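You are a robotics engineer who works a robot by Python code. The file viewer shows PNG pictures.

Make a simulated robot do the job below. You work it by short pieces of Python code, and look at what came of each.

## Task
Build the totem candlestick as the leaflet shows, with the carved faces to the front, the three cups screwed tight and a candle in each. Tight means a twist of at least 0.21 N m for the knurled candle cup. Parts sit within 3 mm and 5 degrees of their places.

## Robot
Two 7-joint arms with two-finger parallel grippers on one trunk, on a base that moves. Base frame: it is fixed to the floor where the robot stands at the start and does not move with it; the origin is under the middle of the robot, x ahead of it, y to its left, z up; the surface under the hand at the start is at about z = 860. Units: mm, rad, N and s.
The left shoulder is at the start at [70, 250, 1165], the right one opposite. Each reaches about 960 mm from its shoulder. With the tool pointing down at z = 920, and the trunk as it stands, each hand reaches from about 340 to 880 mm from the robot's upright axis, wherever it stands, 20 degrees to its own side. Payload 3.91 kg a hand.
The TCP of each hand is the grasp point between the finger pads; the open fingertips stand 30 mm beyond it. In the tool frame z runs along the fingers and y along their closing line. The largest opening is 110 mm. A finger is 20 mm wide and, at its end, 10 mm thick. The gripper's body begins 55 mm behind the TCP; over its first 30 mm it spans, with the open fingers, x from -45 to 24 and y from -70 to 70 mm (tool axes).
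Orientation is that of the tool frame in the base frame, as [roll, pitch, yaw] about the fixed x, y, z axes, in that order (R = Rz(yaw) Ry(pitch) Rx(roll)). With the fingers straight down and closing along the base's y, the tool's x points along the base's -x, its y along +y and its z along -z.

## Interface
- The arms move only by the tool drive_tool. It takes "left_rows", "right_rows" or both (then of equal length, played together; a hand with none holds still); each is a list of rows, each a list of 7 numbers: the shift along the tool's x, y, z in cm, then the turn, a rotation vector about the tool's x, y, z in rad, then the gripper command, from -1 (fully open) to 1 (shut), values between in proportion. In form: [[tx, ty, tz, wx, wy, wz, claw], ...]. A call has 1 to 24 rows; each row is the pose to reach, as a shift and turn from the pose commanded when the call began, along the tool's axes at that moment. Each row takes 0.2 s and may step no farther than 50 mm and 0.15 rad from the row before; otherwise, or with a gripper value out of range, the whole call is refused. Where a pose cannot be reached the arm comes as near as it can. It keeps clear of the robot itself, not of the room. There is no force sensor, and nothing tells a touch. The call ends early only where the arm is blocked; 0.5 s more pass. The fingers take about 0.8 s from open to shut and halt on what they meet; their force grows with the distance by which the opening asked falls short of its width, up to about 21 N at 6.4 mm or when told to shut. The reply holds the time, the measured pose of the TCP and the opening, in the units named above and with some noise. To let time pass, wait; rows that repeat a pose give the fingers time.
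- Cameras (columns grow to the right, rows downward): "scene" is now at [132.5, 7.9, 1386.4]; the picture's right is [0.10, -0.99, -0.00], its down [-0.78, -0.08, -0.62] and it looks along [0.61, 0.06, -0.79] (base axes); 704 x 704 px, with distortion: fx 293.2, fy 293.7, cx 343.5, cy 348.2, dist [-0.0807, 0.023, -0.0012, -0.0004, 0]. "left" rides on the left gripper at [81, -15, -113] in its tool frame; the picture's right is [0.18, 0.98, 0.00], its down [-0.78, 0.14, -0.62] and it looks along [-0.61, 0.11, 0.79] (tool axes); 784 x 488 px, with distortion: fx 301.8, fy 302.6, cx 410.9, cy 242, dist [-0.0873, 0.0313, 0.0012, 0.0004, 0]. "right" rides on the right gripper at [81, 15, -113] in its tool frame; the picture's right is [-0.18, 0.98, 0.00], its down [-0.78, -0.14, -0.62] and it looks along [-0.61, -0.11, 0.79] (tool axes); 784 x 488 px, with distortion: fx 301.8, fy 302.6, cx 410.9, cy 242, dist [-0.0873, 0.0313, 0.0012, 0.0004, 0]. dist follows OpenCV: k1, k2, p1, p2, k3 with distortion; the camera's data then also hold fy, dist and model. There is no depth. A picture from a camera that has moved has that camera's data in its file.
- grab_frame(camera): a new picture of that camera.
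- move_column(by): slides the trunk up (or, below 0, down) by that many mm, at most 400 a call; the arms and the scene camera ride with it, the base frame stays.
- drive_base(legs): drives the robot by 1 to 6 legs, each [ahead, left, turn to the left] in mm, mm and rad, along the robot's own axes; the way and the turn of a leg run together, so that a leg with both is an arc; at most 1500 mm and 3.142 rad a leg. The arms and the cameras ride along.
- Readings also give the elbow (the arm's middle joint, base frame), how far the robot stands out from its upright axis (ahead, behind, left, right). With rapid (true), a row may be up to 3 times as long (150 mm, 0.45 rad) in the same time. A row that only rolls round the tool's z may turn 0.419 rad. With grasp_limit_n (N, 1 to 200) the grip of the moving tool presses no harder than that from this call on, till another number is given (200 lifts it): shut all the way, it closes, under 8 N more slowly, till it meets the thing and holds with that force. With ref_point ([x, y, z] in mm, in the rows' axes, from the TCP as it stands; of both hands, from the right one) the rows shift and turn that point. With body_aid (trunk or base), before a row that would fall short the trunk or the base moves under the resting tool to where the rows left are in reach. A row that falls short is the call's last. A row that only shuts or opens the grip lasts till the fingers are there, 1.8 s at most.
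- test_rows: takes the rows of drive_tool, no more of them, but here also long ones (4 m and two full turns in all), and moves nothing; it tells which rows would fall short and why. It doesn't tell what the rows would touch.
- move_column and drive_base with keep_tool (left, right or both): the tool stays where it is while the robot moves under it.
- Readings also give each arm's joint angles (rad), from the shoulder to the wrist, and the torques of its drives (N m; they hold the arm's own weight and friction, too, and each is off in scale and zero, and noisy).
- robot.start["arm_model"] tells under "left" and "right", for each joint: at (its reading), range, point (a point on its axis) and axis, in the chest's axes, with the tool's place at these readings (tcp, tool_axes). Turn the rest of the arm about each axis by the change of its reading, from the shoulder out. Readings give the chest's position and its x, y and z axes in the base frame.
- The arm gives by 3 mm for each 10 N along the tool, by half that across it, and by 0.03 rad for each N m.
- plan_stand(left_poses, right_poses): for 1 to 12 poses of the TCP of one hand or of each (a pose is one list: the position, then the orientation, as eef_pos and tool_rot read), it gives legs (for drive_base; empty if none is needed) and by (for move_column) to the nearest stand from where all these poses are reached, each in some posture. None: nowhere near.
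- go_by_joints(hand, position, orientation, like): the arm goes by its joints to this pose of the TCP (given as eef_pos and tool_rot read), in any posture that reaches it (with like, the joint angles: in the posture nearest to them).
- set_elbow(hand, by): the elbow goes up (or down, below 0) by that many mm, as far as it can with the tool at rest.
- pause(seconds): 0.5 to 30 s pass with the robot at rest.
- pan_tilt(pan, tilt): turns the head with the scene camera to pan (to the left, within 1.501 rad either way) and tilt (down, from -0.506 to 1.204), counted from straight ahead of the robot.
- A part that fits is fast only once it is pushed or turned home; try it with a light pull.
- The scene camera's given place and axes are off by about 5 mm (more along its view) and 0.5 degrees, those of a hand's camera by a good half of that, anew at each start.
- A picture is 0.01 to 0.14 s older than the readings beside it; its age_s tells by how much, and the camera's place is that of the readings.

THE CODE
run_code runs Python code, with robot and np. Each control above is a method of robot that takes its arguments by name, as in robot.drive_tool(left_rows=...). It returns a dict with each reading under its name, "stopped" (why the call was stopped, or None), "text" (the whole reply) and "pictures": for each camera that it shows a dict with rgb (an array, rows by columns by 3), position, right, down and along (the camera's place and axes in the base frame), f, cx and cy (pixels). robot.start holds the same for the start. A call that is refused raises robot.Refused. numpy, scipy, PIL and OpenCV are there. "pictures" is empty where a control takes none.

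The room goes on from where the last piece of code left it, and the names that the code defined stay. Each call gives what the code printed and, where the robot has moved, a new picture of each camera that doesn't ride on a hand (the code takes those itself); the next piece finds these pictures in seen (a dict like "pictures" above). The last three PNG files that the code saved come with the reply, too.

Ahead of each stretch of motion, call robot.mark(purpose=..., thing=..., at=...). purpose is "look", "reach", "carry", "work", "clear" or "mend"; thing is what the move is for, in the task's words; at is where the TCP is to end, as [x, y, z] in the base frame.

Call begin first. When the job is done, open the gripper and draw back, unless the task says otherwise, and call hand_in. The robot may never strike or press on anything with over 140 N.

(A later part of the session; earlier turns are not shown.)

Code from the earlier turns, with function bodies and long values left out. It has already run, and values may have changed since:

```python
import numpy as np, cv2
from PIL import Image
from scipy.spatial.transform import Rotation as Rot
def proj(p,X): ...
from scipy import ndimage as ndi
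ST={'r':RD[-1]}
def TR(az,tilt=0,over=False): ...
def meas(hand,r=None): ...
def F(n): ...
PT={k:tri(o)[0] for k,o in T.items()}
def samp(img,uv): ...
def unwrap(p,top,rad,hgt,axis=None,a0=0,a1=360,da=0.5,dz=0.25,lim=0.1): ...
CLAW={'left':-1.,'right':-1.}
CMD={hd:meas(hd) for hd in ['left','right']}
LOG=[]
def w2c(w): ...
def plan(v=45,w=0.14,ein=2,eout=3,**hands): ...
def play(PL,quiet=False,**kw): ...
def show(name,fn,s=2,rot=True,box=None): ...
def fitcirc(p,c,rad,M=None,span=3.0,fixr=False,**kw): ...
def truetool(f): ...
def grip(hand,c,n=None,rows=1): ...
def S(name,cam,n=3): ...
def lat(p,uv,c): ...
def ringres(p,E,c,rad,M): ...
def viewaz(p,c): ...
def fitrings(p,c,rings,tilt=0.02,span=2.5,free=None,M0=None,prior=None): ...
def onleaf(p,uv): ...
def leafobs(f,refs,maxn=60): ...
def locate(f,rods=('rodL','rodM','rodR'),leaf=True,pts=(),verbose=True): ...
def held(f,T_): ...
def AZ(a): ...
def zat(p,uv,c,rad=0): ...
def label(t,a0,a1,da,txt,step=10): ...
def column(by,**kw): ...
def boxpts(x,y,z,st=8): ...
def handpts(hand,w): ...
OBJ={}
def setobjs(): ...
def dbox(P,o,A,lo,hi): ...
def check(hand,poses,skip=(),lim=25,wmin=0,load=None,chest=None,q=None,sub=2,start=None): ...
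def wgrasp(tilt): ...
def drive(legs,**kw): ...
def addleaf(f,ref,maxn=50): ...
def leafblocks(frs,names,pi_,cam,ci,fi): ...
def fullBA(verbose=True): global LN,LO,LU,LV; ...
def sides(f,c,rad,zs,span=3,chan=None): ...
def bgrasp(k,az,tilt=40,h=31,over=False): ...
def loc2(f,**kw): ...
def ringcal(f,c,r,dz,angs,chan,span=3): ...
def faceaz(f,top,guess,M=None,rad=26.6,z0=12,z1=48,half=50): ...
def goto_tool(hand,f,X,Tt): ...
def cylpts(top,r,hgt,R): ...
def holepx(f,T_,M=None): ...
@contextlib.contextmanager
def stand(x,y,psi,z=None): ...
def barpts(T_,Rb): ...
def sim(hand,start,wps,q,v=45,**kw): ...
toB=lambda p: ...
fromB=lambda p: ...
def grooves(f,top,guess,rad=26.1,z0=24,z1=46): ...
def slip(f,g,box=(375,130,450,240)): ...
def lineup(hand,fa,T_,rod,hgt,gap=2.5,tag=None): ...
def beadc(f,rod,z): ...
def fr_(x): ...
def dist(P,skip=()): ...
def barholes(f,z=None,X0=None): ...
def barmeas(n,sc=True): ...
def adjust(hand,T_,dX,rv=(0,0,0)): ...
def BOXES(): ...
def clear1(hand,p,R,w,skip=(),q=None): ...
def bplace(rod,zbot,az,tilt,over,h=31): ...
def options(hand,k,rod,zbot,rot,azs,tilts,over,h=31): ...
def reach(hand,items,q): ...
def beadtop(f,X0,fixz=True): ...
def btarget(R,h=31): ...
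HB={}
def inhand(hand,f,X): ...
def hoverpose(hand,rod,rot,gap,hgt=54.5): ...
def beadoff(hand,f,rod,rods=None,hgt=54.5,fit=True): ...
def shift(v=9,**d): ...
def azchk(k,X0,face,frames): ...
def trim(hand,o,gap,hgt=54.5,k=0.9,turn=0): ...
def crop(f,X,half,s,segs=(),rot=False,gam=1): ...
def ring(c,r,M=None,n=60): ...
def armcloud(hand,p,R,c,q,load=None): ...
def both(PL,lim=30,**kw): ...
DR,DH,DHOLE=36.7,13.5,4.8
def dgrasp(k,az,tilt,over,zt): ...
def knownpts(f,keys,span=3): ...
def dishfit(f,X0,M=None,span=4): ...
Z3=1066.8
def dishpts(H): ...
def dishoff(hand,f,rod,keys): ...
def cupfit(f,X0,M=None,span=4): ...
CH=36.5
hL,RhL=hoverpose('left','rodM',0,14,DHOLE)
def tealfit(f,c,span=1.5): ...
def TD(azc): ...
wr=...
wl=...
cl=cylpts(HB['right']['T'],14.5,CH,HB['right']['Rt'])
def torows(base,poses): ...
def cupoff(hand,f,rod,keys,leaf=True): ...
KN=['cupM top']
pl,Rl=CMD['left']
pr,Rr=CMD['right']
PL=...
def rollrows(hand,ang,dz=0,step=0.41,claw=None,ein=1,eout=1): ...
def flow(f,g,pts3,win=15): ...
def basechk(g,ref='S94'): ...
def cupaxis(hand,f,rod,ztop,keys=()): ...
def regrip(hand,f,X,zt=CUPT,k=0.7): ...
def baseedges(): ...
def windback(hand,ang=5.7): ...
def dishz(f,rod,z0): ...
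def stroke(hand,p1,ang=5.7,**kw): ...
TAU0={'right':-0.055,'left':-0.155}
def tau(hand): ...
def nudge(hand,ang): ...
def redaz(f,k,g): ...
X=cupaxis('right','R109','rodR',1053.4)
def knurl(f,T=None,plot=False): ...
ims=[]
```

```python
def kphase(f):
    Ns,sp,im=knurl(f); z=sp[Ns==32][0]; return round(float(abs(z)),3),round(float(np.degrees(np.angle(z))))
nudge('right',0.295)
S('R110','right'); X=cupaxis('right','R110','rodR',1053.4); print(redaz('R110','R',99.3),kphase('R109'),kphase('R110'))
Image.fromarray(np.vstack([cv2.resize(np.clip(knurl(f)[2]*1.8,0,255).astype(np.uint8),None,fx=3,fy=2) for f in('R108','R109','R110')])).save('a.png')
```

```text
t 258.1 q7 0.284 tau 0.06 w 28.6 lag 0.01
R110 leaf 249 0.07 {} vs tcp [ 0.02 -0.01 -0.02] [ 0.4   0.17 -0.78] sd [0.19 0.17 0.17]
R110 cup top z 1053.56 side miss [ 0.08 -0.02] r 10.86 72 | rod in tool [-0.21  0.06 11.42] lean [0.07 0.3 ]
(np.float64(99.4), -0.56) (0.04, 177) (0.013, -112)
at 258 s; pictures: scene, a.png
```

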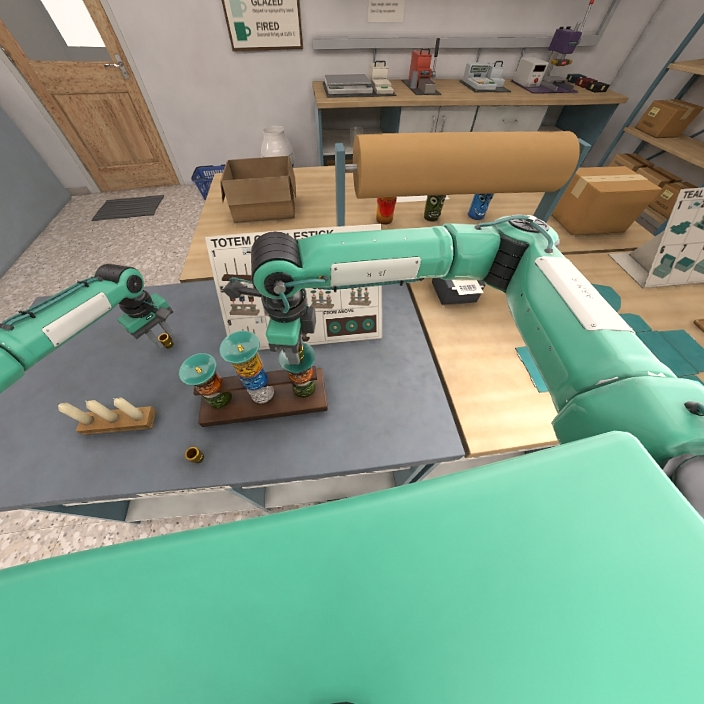

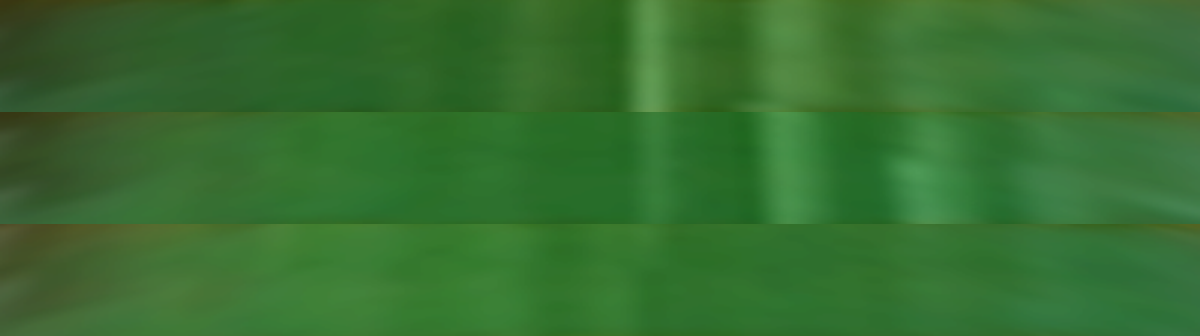

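```python
def scallop(f,T=None,N=32):
    t,Rt=truetool(f); p=F(f); X=fitcirc(p,t+Rt@(np.array([0,0,11.8]) if T is None else T),10.85,span=3,n=72,chan=(0.5,0.5,0))['c']
    a0=np.degrees(np.arctan2(Rt[1,0],Rt[0,0])); A=np.arange(-180,180,0.5); rs=np.arange(12.0,15.6,0.1); AA,RR=np.meshgrid(np.radians(A+a0),rs)
    P=X+np.stack([RR*np.cos(AA),RR*np.sin(AA),0*AA],-1); im=samp(p['rgb'],proj(p,P.reshape(-1,3)).reshape(AA.shape+(2,))).astype(float)
    g=np.log(im[...,0]+10)[12:28].mean(0); g=g-ndi.gaussian_filter1d(g,16,mode='wrap'); out=[]
    for lo,hi in((-65,65),(115,245)):
        m=((A-lo)%360)<(hi-lo); w_=np.sin(np.pi*((A-lo)%360)/(hi-lo))**2*m
        Ns=np.arange(20,60); sp=np.array([(g*w_*np.exp(-1j*n*np.radians(A))).sum()/w_.sum() for n in Ns]); z=sp[Ns==N][0]
        out.append((int(Ns[np.argmax(abs(sp))]),round(float(abs(z)),3),round(float(np.degrees(np.angle(z))))))
    return out,im
ims=[]
for f in('R88','R95','R97','R98','R99','R100','R101','R102','R103','R104','R105','R106','R107','R108','R109','R110'):
    o,im=scallop(f); print(f,o); ims.append(cv2.resize(im.astype(np.uint8),None,fx=2.2,fy=1.6))
Image.fromarray(np.vstack(ims)).save('a.png')
print([(l['time'],l['right_gripper_width'],l['right_joint torques'][6],l['right_joint angles'][6]) for l in LOG[-22:]])
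```

```text
R88 [(33, 0.011, -110), (35, 0.007, 34)]
R95 [(20, 0.013, -49), (36, 0.005, -23)]
R97 [(39, 0.008, -81), (37, 0.012, -21)]
R98 [(33, 0.011, -113), (35, 0.006, 25)]
R99 [(31, 0.013, 101), (20, 0.002, -107)]
R100 [(36, 0.005, 124), (36, 0.009, 91)]
R101 [(33, 0.016, 92), (35, 0.016, -80)]
R102 [(36, 0.017, 48), (30, 0.022, 156)]
R103 [(38, 0.008, -43), (36, 0.008, 78)]
R104 [(35, 0.016, -37), (29, 0.011, 132)]
R105 [(33, 0.011, -130), (36, 0.002, -6)]
R106 [(35, 0.011, -164), (35, 0.013, -18)]
R107 [(38, 0.011, 95), (36, 0.004, -58)]
R108 [(37, 0.01, 65), (36, 0.001, -121)]
R109 [(33, 0.006, 12), (35, 0.013, -167)]
R110 [(37, 0.011, -19), (36, 0.01, -99)]
[(205.2, 27.9, -0.03, 2.316), (209.6, 27.9, -0.07, 2.321), (210.5, 27.9, -0.08, 2.321), (211.8, 27.9, -0.02, 2.32), (212.6, 27.9, -0.07, 2.321), (217.7, 27.9, -0.02, -2.779), (219.3, 27.9, -0.06, -2.779), (220.7, 27.9, -0.05, -2.78), (221.4, 27.9, -0.02, -2.78), (223.4, 28.1, -0.02, 0.014), (225.6, 28.1, -0.06, 2.892), (229.5, 41.8, -0.04, -2.806), (230.3, 28.0, -0.03, -2.791), (233.7, 27.6, -0.08, 2.896), (237.5, 42.7, 0.0, -2.801), (242.0, 27.6, -0.02, 2.883), (245.8, 42.0, 0.02, -2.803), (250.1, 28.0, 0.01, 2.88), (253.9, 42.2, 0.0, -2.808), (256.8, 28.4, 0.11, -0.408), (257.4, 28.4, 0.13, -0.009), (258.1, 28.6, 0.0, 0.284)]
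at 258 s; pictures: a.png
```

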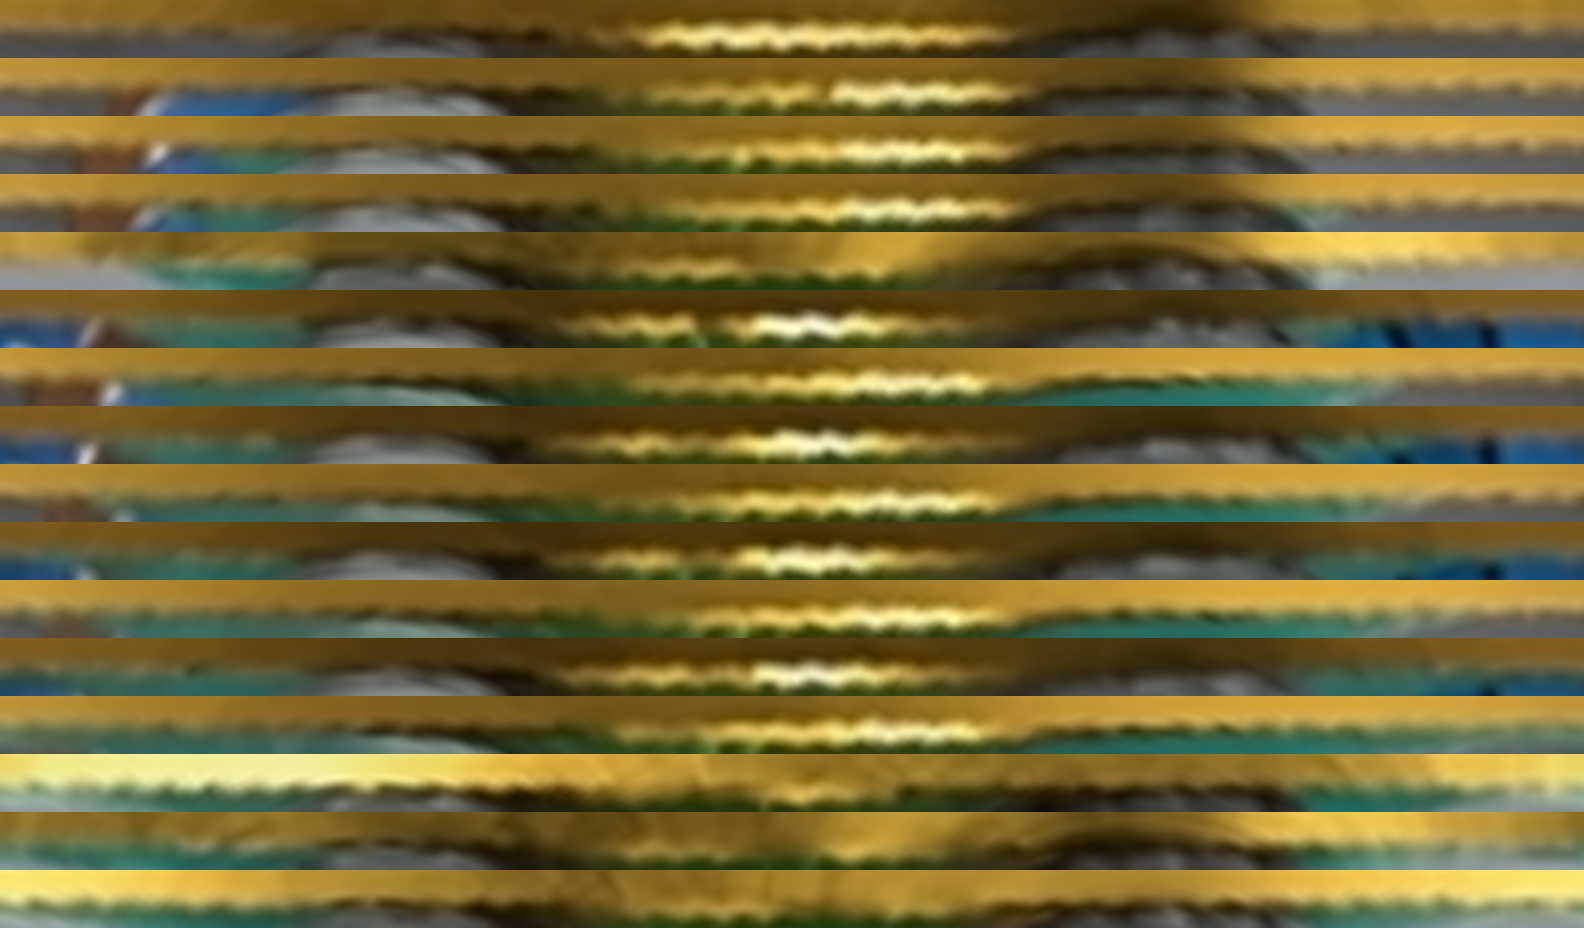

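```python
def scphase(f,T=None,N=36):
    t,Rt=truetool(f); p=F(f); X=fitcirc(p,t+Rt@(np.array([0,0,11.8]) if T is None else T),10.85,span=3,n=72,chan=(0.5,0.5,0))['c']
    a0=np.degrees(np.arctan2(Rt[1,0],Rt[0,0])); A=np.arange(-180,180,0.5); rs=np.arange(12.6,15.4,0.1); AA,RR=np.meshgrid(np.radians(A+a0),rs)
    P=X+np.stack([RR*np.cos(AA),RR*np.sin(AA),0*AA],-1); im=samp(p['rgb'],proj(p,P.reshape(-1,3)).reshape(AA.shape+(2,))).astype(float)
    sm=ndi.gaussian_filter1d(im,14,axis=1,mode='wrap'); gr=np.gradient(sm,0.1,axis=0); num=-((im-sm)*gr).sum((0,2)); den=(gr**2).sum((0,2))
    out=[]
    for lo,hi in((-70,70),(110,250)):
        m=((A-lo)%360)<(hi-lo); w_=np.sin(np.pi*((A-lo)%360)/(hi-lo))*m; z=2*(num*w_*np.exp(-1j*N*np.radians(A))).sum()/(den*w_).sum()
        out.append((round(float(abs(z)),3),round(float(np.degrees(np.angle(z))))))
    return out,round(a0,1)
for f in('R88','R95','R97','R98','R99','R100','R101','R102','R103','R104','R105','R106','R107','R108','R109','R110'):
    o,a0=scphase(f); print(f,o,'hand az',a0,'world phase',[round((ph-36*a0)%360) for _,ph in o])
```

```text
R88 [(0.118, 82), (0.073, 70)] hand az -83.1 world phase [194, 182]
R95 [(0.141, 87), (0.099, 57)] hand az -97.9 world phase [11, 341]
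R97 [(0.108, 76), (0.086, 63)] hand az -98.0 world phase [4, 351]
R98 [(0.118, 63), (0.079, 41)] hand az -98.0 world phase [351, 329]
R99 [(0.147, 23), (0.067, 2)] hand az 101.6 world phase [325, 304]
R100 [(0.147, 21), (0.086, 14)] hand az -63.3 world phase [140, 133]
R101 [(0.108, -85), (0.083, -99)] hand az -96.5 world phase [149, 135]
R102 [(0.118, -114), (0.059, -127)] hand az -63.4 world phase [8, 355]
R103 [(0.12, 143), (0.075, 152)] hand az -96.7 world phase [24, 33]
R104 [(0.13, 163), (0.039, 155)] hand az -63.5 world phase [289, 281]
R105 [(0.121, 43), (0.085, 44)] hand az -96.6 world phase [281, 282]
R106 [(0.131, 29), (0.046, 10)] hand az -63.3 world phase [148, 129]
R107 [(0.105, -65), (0.073, -85)] hand az -96.5 world phase [169, 149]
R108 [(0.118, -84), (0.132, -109)] hand az 125.9 world phase [64, 39]
R109 [(0.135, -119), (0.04, -132)] hand az 102.8 world phase [140, 127]
R110 [(0.141, -126), (0.107, -136)] hand az 85.8 world phase [25, 15]
at 258 s; pictures: none, as the robot has not moved
```

```python
NS=[110]
def probe(hand,rod,ang,T=None):
    c=hand[0].upper(); f0=f'{c}{NS[0]}'; nudge(hand,ang); NS[0]+=1; f=f'{c}{NS[0]}'; S(f,hand); X=cupaxis(hand,f,rod,ZCUP[rod])
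    (o0,a0),(o1,a1)=scphase(f0,T),scphase(f,T); d=[round((b[1]-a[1]+180)%360-180) for a,b in zip(o0,o1)]; print('   phase change in hand',d,'amp',o1[0][0],'full slip would be',round((36*((a1-a0+180)%360-180)+180)%360-180)); return abs(d[0])>70
ZCUP={'rodR':1053.4,'rodL':1053.4,'rodM':1108}
for i in range(3):
    sl=probe('right','rodR',0.785)
    if sl or tau('right')>0.2: break
print(redaz(f'R{NS[0]}','R',279.3))
```

```text
t 259.0 q7 1.068 tau 0.18 w 28.2 lag -0.04
R111 leaf 36 0.21 {} vs tcp [-0.03 -0.    0.03] [ 0.96 -0.56 -1.26] sd [0.26 0.31 0.39]
R111 cup top z 1053.08 side miss [ 0.52 -0.86] r 10.86 72 | rod in tool [ 0.1   0.03 11.28] lean [0.11 0.11]
   phase change in hand [-162, -167] amp 0.123 full slip would be -180
(np.float64(267.3), 0.0)
at 259 s; pictures: scene
```

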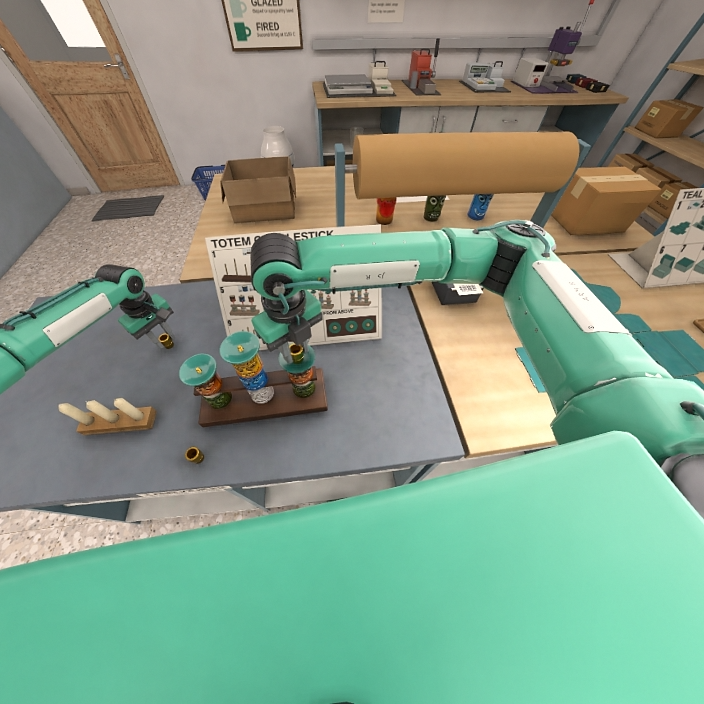

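```python
def probe(hand,rod,ang,T=None,**kw):
    c=hand[0].upper(); f0=f'{c}{NS[0]}'
    play({hand:rollrows(hand,ang,0,ein=0,eout=0)},quiet=True,**kw); r=ST['r']
    NS[0]+=1; f=f'{c}{NS[0]}'; S(f,hand); locate(f,rods=(),verbose=False)
    (o0,a0),(o1,a1)=scphase(f0,T),scphase(f,T); d=np.array([(b[1]-a[1]+180)%360-180 for a,b in zip(o0,o1)]); da=(a1-a0+180)%360-180
    print(f,'t',r['time'],'q7',r[hand+'_joint angles'][6],'tau',round(tau(hand),2),'w',r[hand+'_gripper_width'],'turned',round(da,1),'| phase in hand',d,'in world',((d-36*da+180)%360-180).round(),'amp',o1[0][0])
play({'right':[(*CMD['right'],1.0)]},quiet=True,grasp_limit_n=200); print(ST['r']['right_gripper_width'],tau('right'))
for i in range(2): probe('right','rodR',0.262)
```

```text
27.9 0.11499999999999999
R112 t 259.9 q7 1.325 tau 0.24 w 27.8 turned -14.7 | phase in hand [-6 20] in world [ 163. -171.] amp 0.125
R113 t 260.5 q7 1.58 tau 0.32 w 27.8 turned -14.7 | phase in hand [2 6] in world [171. 175.] amp 0.13
at 261 s; pictures: scene
```

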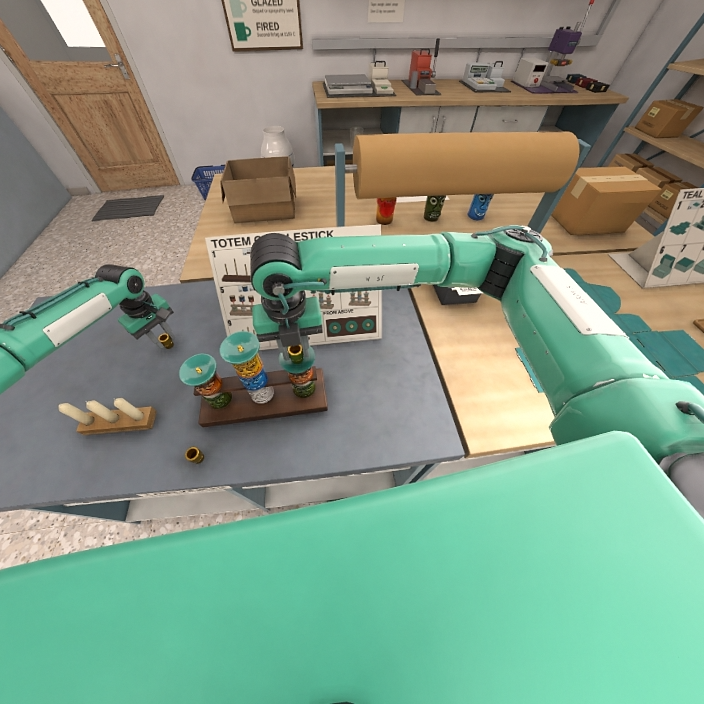

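```python
probe('right','rodR',0.262); print(ST['r']['right_joint torques'])
show(f'R{NS[0]}','a.png'); basechk('S114')
```

```text
R114 t 261.1 q7 1.836 tau 0.41 w 27.8 turned -14.9 | phase in hand [  0 -19] in world [176. 157.] amp 0.13
[20.71, -2.09, 8.35, 1.11, 0.23, -0.19, 0.36]
base px [[-0.6000000238418579, -0.2199999988079071], [-0.3400000035762787, -0.10999999940395355], [0.029999999329447746, 0.2800000011920929], [-0.2800000011920929, -0.20000000298023224], [-0.18000000715255737, -0.20000000298023224]]
at 261 s; pictures: scene, a.png
```

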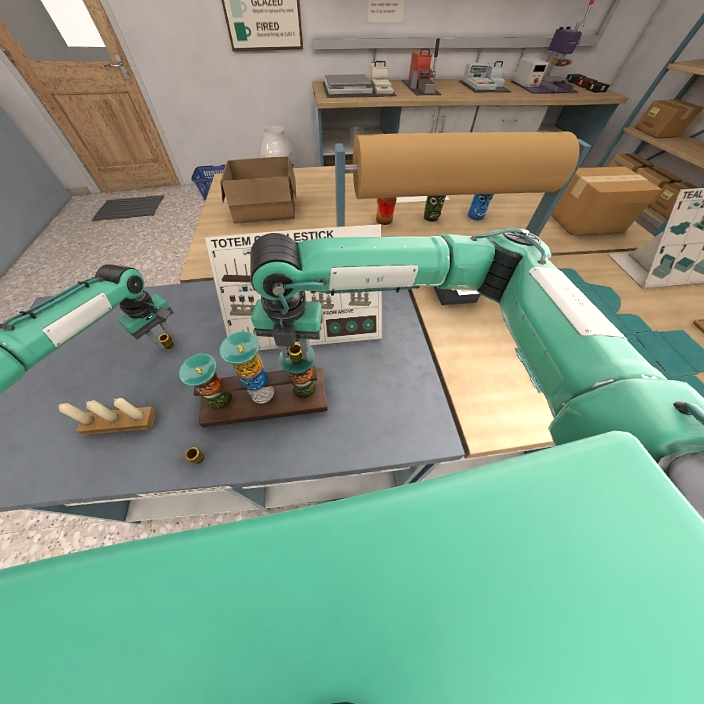

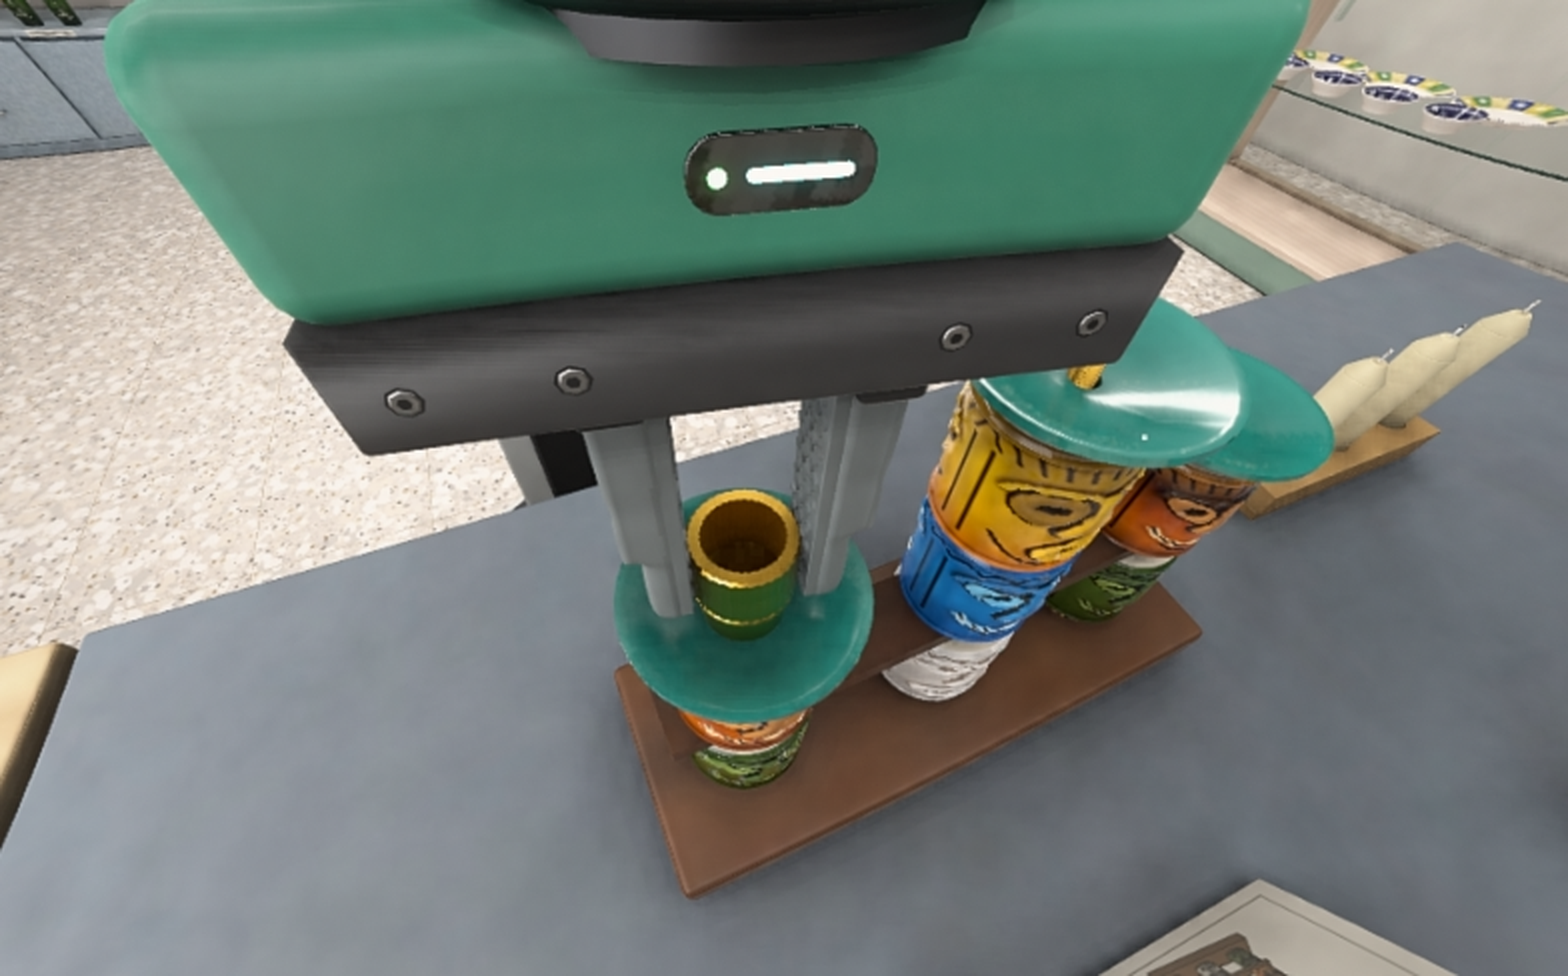

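```python
robot.mark(purpose='clear',thing='knurled candle cup',at=[650.,-300.,1125.])
grip('right',w2c(46)); OBJ['cup2R']=(PT['rodR top'][:2],14.5,1017,1053.7)
S('R115','right'); locate('R115',rods=(),verbose=False); print(scphase('R114'),scphase('R115'),tau('right'))
locate('L94',rods=(),pts=knownpts('L94',['cupL1 top']))
for k,z in (('L',1025.8),('M',Z3+DH),('R',1025.8)): print(k,[dishz(f,'rod'+k,z) for f in('L91','L92','L93','L94')])
pr,Rr=CMD['right']; pl,Rl=CMD['left']; RW=TR(122,42,False); pW=np.array([650.,-300,1125])
hL,RhL=hoverpose('left','rodL',17,15,CH)
wr=[(pr+[0,-2,55],Rr,None,30),(pW,RW,w2c(60))]
wl=[(pl+[-10,-10,165],None,None,100),(hL+[55,60,22],RhL,None,50),(hL,RhL)]
PL=plan(v=42,left=wl,right=wr); cl=cylpts(HB['left']['T'],14.5,CH,HB['left']['Rt'])
both(PL,lim=45,left=dict(load=cl,skip=('cupL1','table')))
```

```text
t 261.7 right [ 511.8  -88.9 1064. ] err [3.   0.31 1.43] [-0.44 -0.1   0.07] w 45.8 q [1.363, 0.323, -1.457, 1.906, -1.745, 1.679, 1.847] elb [561.6, -453.6, 1220.0] chest [55.5, -198.1, 1295.9]
["right joints allow a turn about the tool's z of: [1.222, -4.712]"]
([(0.13, 68), (0.082, 64)], np.float64(-3.5)) ([(0.127, 49), (0.097, 52)], np.float64(-4.1)) 0.015
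cupL1 top [0.35 0.12] | 
L94 leaf 23 0.06 {} vs tcp [ 0.03  0.03 -0.06] [-0.19 -0.43 -0.73] sd [0.31 0.33 0.31]
L [(array([-0.04, -0.21,  0.  ]), np.float64(37.1), 91), (array([-0.25, -0.41,  0.  ]), np.float64(37.15), 89), (array([-0.49, -0.46,  0.  ]), np.float64(37.24), 89), (array([-0.42, -0.33,  0.  ]), np.float64(37.05), 82)]
Traceback (most recent call last):
  File "code169", line 5, in <module>
    for k,z in (('L',1025.8),('M',Z3+DH),('R',1025.8)): print(k,[dishz(f,'rod'+k,z) for f in('L91','L92','L93','L94')])
                                                                 ~~~~~^^^^^^^^^^^^^
  File "code157", line 6, in dishz
    p=F(f); o=fitcirc(p,np.r_[PT[rod+' top'][:2],z0],DR,span=3,n=120,chan=(0.5,-0.5,0)); return (o['c']-np.r_[PT[rod+' top'][:2],z0]).round(2),round(o['r'],2),o['n']
                                                                                                 ~^^^^^
TypeError: 'NoneType' object is not subscriptable
at 262 s; pictures: scene
```

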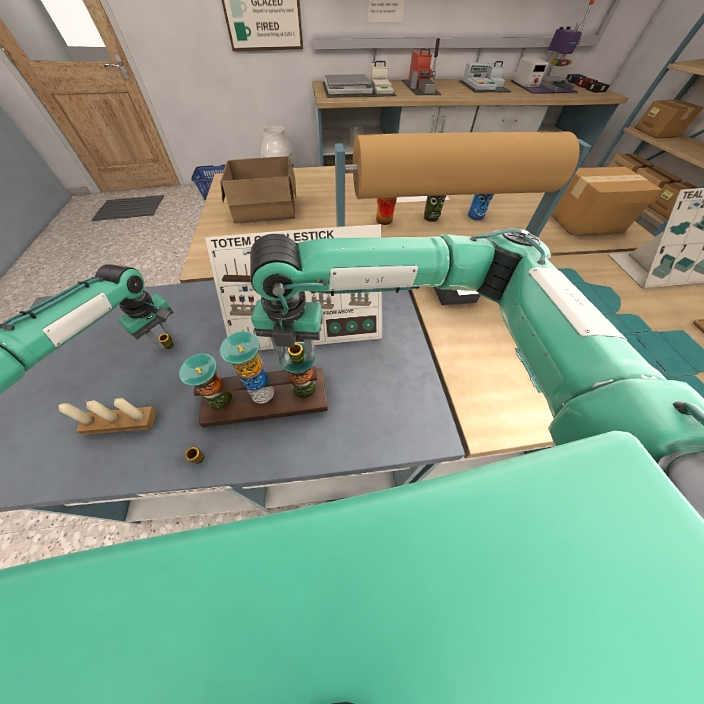

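```python
print('M',dishz('L94','rodM',Z3+DH))
pr,Rr=CMD['right']; pl,Rl=CMD['left']; RW=TR(122,42,False); pW=np.array([650.,-300,1125])
hL,RhL=hoverpose('left','rodL',17,15,CH)
wr=[(pr+[0,-2,55],Rr,None,30),(pW,RW,w2c(60))]
wl=[(pl+[-10,-10,165],None,None,100),(hL+[55,60,22],RhL,None,50),(hL,RhL)]
PL=plan(v=42,left=wl,right=wr); cl=cylpts(HB['left']['T'],14.5,CH,HB['left']['Rt'])
ok=both(PL,lim=45,left=dict(load=cl,skip=('cupL1','table')))
```

```text
M (array([0.73, 0.22, 0.  ]), np.float64(37.28), 91)
left ik err 0.0 q [ 1.4   0.88 -1.41  2.1   1.49 -1.65  2.25] elbow [ 263.  406. 1252.] | load-dish2L 14@12, load-rodL 17@12, load-red2L 29@12, finger-dish2L 33@12, finger-rodL 34@12
right ik err 0.0 q [ 1.16  0.92 -1.06  1.67 -1.12  1.5   1.94] elbow [ 472. -678. 1202.] | finger-cup2R 8@1, finger-dish2R 9@0, finger-dish3M 20@0, finger-rodR 21@0, finger-red2R 25@0, finger-yellow3 29@0, body-dish3M 40@0, finger-blue2 44@0
arms apart 249 @ 1 | 13 every row is in reach
at 262 s; pictures: scene
```

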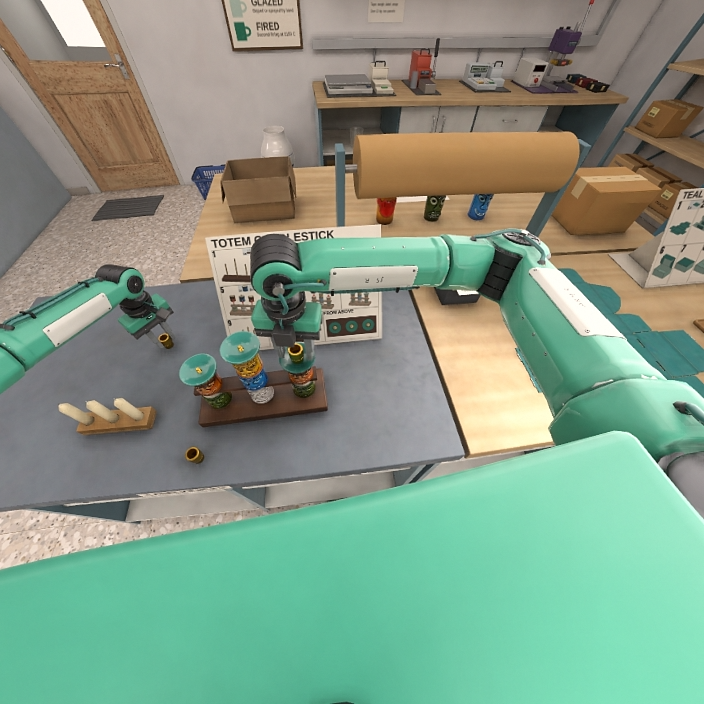

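```python
import inspect
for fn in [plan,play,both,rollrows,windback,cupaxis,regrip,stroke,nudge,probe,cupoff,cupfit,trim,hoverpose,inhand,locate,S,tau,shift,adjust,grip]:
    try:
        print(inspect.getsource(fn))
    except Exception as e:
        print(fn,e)
print(CMD,CLAW)
print(type(PL))
print(HB)
print(KN, OBJ.keys())
```

```text
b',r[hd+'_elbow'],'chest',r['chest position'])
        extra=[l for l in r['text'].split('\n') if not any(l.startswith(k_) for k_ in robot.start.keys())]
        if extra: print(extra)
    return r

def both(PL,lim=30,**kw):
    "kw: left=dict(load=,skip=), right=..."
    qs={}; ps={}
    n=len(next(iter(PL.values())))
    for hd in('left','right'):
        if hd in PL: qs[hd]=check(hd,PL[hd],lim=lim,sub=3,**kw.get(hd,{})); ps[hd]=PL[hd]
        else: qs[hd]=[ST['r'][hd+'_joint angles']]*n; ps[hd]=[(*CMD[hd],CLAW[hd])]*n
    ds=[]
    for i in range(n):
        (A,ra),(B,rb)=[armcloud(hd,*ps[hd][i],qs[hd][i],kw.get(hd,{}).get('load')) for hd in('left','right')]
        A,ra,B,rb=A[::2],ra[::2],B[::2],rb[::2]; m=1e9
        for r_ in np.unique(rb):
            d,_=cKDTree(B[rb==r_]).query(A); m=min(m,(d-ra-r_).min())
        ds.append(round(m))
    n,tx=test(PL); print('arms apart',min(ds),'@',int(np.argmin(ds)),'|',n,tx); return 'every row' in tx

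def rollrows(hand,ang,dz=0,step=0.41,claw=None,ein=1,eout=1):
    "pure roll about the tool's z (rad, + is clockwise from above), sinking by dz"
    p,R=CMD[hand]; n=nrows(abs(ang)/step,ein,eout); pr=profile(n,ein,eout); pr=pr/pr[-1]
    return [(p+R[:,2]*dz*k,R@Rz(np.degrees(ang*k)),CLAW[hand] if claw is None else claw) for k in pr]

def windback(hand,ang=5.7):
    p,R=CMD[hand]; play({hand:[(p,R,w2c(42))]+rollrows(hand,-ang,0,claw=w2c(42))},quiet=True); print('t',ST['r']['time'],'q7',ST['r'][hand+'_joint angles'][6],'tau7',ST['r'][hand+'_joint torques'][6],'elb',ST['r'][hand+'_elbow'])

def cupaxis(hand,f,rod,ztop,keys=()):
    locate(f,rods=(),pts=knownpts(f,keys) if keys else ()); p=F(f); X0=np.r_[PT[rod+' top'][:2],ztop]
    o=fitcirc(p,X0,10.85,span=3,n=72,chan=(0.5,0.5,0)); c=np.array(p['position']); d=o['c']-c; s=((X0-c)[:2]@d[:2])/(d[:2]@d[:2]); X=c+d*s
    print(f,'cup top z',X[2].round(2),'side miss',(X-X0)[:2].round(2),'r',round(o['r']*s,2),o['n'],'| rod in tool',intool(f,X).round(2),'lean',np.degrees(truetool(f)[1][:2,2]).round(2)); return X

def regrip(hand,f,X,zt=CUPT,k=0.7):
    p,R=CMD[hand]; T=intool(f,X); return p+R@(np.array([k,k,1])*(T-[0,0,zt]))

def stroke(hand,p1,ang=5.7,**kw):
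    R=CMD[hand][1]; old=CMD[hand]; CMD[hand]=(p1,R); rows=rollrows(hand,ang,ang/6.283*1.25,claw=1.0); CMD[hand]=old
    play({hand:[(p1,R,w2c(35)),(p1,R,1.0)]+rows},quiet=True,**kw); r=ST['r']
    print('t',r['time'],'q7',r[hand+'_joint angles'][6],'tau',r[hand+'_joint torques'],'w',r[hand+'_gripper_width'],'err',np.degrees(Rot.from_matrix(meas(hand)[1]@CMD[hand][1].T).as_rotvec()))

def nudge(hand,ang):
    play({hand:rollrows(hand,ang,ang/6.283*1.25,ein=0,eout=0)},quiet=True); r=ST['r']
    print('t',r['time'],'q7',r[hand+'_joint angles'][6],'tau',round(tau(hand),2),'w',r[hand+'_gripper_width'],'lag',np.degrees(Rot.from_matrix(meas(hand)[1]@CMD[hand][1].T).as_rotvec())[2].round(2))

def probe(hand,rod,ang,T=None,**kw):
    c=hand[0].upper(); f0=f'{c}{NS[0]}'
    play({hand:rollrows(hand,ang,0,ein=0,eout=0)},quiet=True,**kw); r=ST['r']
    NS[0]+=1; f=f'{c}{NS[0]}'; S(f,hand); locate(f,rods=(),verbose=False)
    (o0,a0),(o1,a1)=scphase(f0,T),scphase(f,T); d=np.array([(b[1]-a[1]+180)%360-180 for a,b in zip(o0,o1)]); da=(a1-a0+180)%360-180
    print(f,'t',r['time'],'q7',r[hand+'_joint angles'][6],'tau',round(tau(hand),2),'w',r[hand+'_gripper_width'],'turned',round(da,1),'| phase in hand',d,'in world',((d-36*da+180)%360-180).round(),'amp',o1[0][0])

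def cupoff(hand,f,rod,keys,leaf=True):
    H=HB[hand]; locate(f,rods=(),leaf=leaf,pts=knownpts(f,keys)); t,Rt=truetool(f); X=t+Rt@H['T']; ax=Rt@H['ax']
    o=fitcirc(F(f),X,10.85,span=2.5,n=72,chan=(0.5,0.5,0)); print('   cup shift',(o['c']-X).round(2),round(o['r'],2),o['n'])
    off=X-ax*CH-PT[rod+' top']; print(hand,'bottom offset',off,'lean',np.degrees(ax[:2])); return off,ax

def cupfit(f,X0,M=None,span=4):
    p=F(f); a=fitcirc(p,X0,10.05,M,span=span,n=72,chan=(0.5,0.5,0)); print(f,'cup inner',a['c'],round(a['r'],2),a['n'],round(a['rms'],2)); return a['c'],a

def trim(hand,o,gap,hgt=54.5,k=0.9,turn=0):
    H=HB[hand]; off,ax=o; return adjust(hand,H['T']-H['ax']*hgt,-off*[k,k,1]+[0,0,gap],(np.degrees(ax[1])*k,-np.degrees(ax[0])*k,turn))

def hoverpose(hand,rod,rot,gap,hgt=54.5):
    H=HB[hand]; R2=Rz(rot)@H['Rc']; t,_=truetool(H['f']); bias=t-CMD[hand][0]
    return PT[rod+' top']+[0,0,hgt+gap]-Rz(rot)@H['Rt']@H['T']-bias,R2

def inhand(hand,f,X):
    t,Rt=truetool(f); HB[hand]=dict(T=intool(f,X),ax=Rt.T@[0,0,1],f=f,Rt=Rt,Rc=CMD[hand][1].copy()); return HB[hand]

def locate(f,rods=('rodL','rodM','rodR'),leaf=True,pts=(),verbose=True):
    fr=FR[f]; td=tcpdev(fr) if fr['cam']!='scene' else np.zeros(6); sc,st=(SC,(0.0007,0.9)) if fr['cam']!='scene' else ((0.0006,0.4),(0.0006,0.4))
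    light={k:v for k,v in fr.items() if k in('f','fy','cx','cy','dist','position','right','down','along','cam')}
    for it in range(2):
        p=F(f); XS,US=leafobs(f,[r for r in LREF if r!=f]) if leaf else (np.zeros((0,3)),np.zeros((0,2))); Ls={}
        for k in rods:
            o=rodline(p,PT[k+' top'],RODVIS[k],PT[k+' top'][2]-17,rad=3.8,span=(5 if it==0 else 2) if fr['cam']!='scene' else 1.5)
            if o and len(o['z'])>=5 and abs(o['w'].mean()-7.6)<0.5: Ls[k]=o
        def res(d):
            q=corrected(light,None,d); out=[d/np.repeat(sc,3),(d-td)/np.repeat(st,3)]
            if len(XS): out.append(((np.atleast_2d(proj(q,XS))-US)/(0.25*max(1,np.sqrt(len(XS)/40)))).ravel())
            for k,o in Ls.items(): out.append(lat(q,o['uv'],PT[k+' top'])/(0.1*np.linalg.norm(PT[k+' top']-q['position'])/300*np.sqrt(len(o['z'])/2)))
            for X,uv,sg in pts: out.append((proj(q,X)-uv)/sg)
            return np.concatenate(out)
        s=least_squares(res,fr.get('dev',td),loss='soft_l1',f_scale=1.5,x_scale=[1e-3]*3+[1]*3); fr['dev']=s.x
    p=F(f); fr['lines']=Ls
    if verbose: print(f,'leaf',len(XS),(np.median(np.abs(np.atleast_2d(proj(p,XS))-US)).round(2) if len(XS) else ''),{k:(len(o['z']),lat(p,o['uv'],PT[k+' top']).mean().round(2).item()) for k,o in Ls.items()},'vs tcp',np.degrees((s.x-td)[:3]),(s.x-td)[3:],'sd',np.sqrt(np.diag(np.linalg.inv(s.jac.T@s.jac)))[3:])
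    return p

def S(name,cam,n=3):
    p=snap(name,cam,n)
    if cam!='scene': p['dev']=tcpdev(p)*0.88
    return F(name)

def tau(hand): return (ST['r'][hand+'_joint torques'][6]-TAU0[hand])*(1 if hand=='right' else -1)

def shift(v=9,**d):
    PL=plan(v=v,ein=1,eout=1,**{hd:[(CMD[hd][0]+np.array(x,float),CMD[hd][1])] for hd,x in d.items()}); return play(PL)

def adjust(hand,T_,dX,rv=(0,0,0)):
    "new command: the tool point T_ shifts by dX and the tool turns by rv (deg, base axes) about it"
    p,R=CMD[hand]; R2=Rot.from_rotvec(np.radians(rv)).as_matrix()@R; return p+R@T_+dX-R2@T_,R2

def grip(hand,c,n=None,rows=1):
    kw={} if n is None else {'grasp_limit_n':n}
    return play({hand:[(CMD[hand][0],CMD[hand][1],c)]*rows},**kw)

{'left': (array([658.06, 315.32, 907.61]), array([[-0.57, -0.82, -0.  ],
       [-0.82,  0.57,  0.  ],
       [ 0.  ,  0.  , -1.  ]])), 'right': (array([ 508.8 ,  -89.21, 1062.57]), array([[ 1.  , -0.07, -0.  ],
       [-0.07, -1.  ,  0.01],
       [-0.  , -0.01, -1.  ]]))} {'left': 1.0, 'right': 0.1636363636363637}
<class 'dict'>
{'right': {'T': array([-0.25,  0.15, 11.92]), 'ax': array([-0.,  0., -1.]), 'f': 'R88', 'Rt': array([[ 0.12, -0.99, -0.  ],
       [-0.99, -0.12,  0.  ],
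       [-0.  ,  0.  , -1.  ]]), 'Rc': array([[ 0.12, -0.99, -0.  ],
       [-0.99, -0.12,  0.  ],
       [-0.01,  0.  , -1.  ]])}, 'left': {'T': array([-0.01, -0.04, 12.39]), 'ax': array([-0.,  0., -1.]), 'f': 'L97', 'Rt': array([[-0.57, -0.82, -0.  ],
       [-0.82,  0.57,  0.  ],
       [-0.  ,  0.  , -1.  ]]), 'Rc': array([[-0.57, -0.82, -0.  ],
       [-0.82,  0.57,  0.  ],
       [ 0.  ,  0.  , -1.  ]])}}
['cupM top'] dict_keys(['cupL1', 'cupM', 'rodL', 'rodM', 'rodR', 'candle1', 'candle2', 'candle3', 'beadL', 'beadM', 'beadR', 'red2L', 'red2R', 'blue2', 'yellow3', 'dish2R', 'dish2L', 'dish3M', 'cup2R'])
at 262 s; pictures: none, as the robot has not moved
```

```python
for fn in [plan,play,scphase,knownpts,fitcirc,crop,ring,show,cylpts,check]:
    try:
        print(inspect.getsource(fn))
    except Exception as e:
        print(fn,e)
for hd in PL:
    print(hd)
    for p,R,c in PL[hd]: print(p.round(1),round(AZ(R),1),round(c,2))
```

```text
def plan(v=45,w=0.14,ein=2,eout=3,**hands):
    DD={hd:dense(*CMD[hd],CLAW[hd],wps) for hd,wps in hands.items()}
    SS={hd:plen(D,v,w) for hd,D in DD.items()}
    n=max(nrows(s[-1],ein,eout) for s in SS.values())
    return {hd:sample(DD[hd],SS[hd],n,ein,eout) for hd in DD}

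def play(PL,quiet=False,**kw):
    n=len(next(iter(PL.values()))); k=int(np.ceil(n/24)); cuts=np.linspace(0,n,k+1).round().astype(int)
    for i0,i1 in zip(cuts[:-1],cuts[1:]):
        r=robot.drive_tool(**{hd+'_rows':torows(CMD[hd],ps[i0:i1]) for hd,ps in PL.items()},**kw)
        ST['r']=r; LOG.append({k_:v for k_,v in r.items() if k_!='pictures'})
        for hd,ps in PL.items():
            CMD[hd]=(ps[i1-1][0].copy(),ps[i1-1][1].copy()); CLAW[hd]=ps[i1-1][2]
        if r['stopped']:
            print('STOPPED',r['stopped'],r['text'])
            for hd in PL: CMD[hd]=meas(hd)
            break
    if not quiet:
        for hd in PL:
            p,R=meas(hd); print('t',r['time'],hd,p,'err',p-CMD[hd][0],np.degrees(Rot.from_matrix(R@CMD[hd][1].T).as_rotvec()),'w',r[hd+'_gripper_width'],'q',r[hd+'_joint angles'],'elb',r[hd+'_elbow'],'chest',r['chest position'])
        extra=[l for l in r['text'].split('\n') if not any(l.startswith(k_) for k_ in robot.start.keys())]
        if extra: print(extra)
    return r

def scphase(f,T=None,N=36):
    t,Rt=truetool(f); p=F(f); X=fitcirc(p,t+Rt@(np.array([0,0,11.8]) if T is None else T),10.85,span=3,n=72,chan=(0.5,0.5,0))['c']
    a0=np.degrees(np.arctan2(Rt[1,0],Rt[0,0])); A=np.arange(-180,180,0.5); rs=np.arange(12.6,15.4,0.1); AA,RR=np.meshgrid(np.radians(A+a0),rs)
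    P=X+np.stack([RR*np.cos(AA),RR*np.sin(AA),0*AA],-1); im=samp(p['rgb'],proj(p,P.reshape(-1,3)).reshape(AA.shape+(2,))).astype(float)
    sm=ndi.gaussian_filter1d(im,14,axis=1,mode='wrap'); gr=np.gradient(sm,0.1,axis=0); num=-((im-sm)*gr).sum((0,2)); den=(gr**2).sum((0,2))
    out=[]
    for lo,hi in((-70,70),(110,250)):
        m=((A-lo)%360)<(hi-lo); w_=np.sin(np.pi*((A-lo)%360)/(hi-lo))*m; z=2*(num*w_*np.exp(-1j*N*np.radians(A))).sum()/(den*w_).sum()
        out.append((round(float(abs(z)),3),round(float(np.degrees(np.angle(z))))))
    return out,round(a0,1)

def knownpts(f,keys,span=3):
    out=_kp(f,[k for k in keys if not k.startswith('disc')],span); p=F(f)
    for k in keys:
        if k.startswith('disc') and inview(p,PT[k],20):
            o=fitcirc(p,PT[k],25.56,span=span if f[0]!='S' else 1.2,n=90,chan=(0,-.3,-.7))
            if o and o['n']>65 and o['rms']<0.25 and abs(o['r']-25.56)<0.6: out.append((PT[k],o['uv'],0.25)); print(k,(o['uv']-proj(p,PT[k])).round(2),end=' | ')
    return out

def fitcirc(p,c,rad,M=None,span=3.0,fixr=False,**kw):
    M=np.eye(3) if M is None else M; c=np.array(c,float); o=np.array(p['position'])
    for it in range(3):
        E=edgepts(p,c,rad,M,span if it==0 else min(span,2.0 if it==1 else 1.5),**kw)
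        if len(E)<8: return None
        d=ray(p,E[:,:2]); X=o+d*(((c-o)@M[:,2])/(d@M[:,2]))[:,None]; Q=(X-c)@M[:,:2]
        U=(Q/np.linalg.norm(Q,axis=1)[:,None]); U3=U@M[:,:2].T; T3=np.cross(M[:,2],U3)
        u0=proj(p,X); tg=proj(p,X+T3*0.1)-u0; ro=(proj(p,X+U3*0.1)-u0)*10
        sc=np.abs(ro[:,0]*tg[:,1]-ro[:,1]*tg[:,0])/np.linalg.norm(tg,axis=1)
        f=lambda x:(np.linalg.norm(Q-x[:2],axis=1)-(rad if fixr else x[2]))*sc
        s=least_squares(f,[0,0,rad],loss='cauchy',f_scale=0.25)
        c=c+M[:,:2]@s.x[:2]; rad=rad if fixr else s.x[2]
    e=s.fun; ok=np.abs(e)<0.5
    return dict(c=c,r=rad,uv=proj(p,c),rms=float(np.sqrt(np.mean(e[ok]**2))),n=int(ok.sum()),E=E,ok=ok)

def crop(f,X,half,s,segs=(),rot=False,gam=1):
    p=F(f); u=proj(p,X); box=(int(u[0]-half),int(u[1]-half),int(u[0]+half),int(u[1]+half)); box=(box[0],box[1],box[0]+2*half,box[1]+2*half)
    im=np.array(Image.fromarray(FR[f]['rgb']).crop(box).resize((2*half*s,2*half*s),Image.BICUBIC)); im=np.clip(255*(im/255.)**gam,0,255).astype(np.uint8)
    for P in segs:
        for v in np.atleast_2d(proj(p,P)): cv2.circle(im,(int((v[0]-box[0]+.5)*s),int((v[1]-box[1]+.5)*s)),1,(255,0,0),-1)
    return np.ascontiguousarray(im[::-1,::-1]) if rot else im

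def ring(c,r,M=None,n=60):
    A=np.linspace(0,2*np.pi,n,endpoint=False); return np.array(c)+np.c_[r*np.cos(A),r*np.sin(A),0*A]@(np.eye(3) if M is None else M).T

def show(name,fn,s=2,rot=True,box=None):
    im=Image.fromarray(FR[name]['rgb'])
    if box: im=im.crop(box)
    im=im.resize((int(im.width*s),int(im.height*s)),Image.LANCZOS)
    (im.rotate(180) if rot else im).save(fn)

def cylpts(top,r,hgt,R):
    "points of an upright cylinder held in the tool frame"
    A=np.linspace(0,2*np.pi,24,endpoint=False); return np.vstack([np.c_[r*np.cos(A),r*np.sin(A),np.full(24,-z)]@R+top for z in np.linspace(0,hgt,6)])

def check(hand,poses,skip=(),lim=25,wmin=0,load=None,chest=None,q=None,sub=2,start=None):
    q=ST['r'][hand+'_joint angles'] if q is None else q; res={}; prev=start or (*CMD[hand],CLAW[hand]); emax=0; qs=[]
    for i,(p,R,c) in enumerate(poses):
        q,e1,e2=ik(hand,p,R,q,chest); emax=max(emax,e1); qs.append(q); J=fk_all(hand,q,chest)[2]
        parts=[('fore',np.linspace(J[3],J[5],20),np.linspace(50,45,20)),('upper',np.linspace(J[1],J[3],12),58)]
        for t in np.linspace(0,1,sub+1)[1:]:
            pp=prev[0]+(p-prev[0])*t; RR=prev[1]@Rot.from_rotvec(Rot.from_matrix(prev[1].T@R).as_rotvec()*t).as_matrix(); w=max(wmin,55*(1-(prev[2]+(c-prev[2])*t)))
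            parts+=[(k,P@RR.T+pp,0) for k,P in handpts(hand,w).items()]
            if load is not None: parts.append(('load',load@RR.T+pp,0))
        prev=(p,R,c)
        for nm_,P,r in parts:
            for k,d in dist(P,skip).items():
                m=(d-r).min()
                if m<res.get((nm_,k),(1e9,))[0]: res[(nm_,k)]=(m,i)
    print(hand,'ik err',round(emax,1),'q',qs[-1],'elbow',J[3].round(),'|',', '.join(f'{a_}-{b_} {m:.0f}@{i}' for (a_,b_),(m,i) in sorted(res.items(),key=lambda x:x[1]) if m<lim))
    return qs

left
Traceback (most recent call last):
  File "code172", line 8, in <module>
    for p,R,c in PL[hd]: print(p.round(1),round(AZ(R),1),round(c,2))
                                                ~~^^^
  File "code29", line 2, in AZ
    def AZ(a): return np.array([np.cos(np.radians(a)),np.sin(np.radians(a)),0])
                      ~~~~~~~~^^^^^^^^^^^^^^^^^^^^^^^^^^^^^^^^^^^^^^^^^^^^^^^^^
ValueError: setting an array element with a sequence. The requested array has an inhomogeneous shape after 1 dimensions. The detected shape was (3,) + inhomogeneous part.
at 262 s; pictures: none, as the robot has not moved
```

```python
robot.mark(purpose='carry',thing='knurled candle cup',at=[480,107,1090])
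play(PL); del OBJ['cupL1']
S('L116','left'); S('R116','right'); S('S116','scene')
o=cupoff('left','L116','rodL',KN)
show('L116','a.png',2); show('R116','b.png',2); show('S116','c.png',2,rot=False)
```

```text
t 265.4 left [ 477.6  106.7 1088.7] err [-2.97 -1.41 -1.69] [ 0.09 -0.31  0.05] w 27.9 q [1.384, 0.888, -1.393, 2.119, 1.482, -1.658, 2.262] elb [259.5, 402.1, 1250.3] chest [54.0, -201.7, 1297.2]
t 265.4 right [ 652.9 -301.  1128.2] err [ 2.9 -1.   3.2] [ 0.03 -0.16 -0.35] w 58.7 q [1.154, 0.913, -1.051, 1.674, -1.122, 1.506, 1.948] elb [469.5, -679.8, 1197.6] chest [54.0, -201.7, 1297.2]
["left joints allow a turn about the tool's z of: [5.236, -0.698]", "right joints allow a turn about the tool's z of: [1.047, -5.061]"]
cupM top [0.76 0.99] | 
L116 leaf 172 0.09 {} vs tcp [-0.04 -0.02  0.02] [ 1.45 -1.37  1.35] sd [0.23 0.21 0.16]
   cup shift [0.04 0.21 0.  ] 10.84 72
left bottom offset [-0.67 -2.26 13.97] lean [-0.29  0.16]
at 265 s; pictures: scene, a.png, b.png, c.png
```

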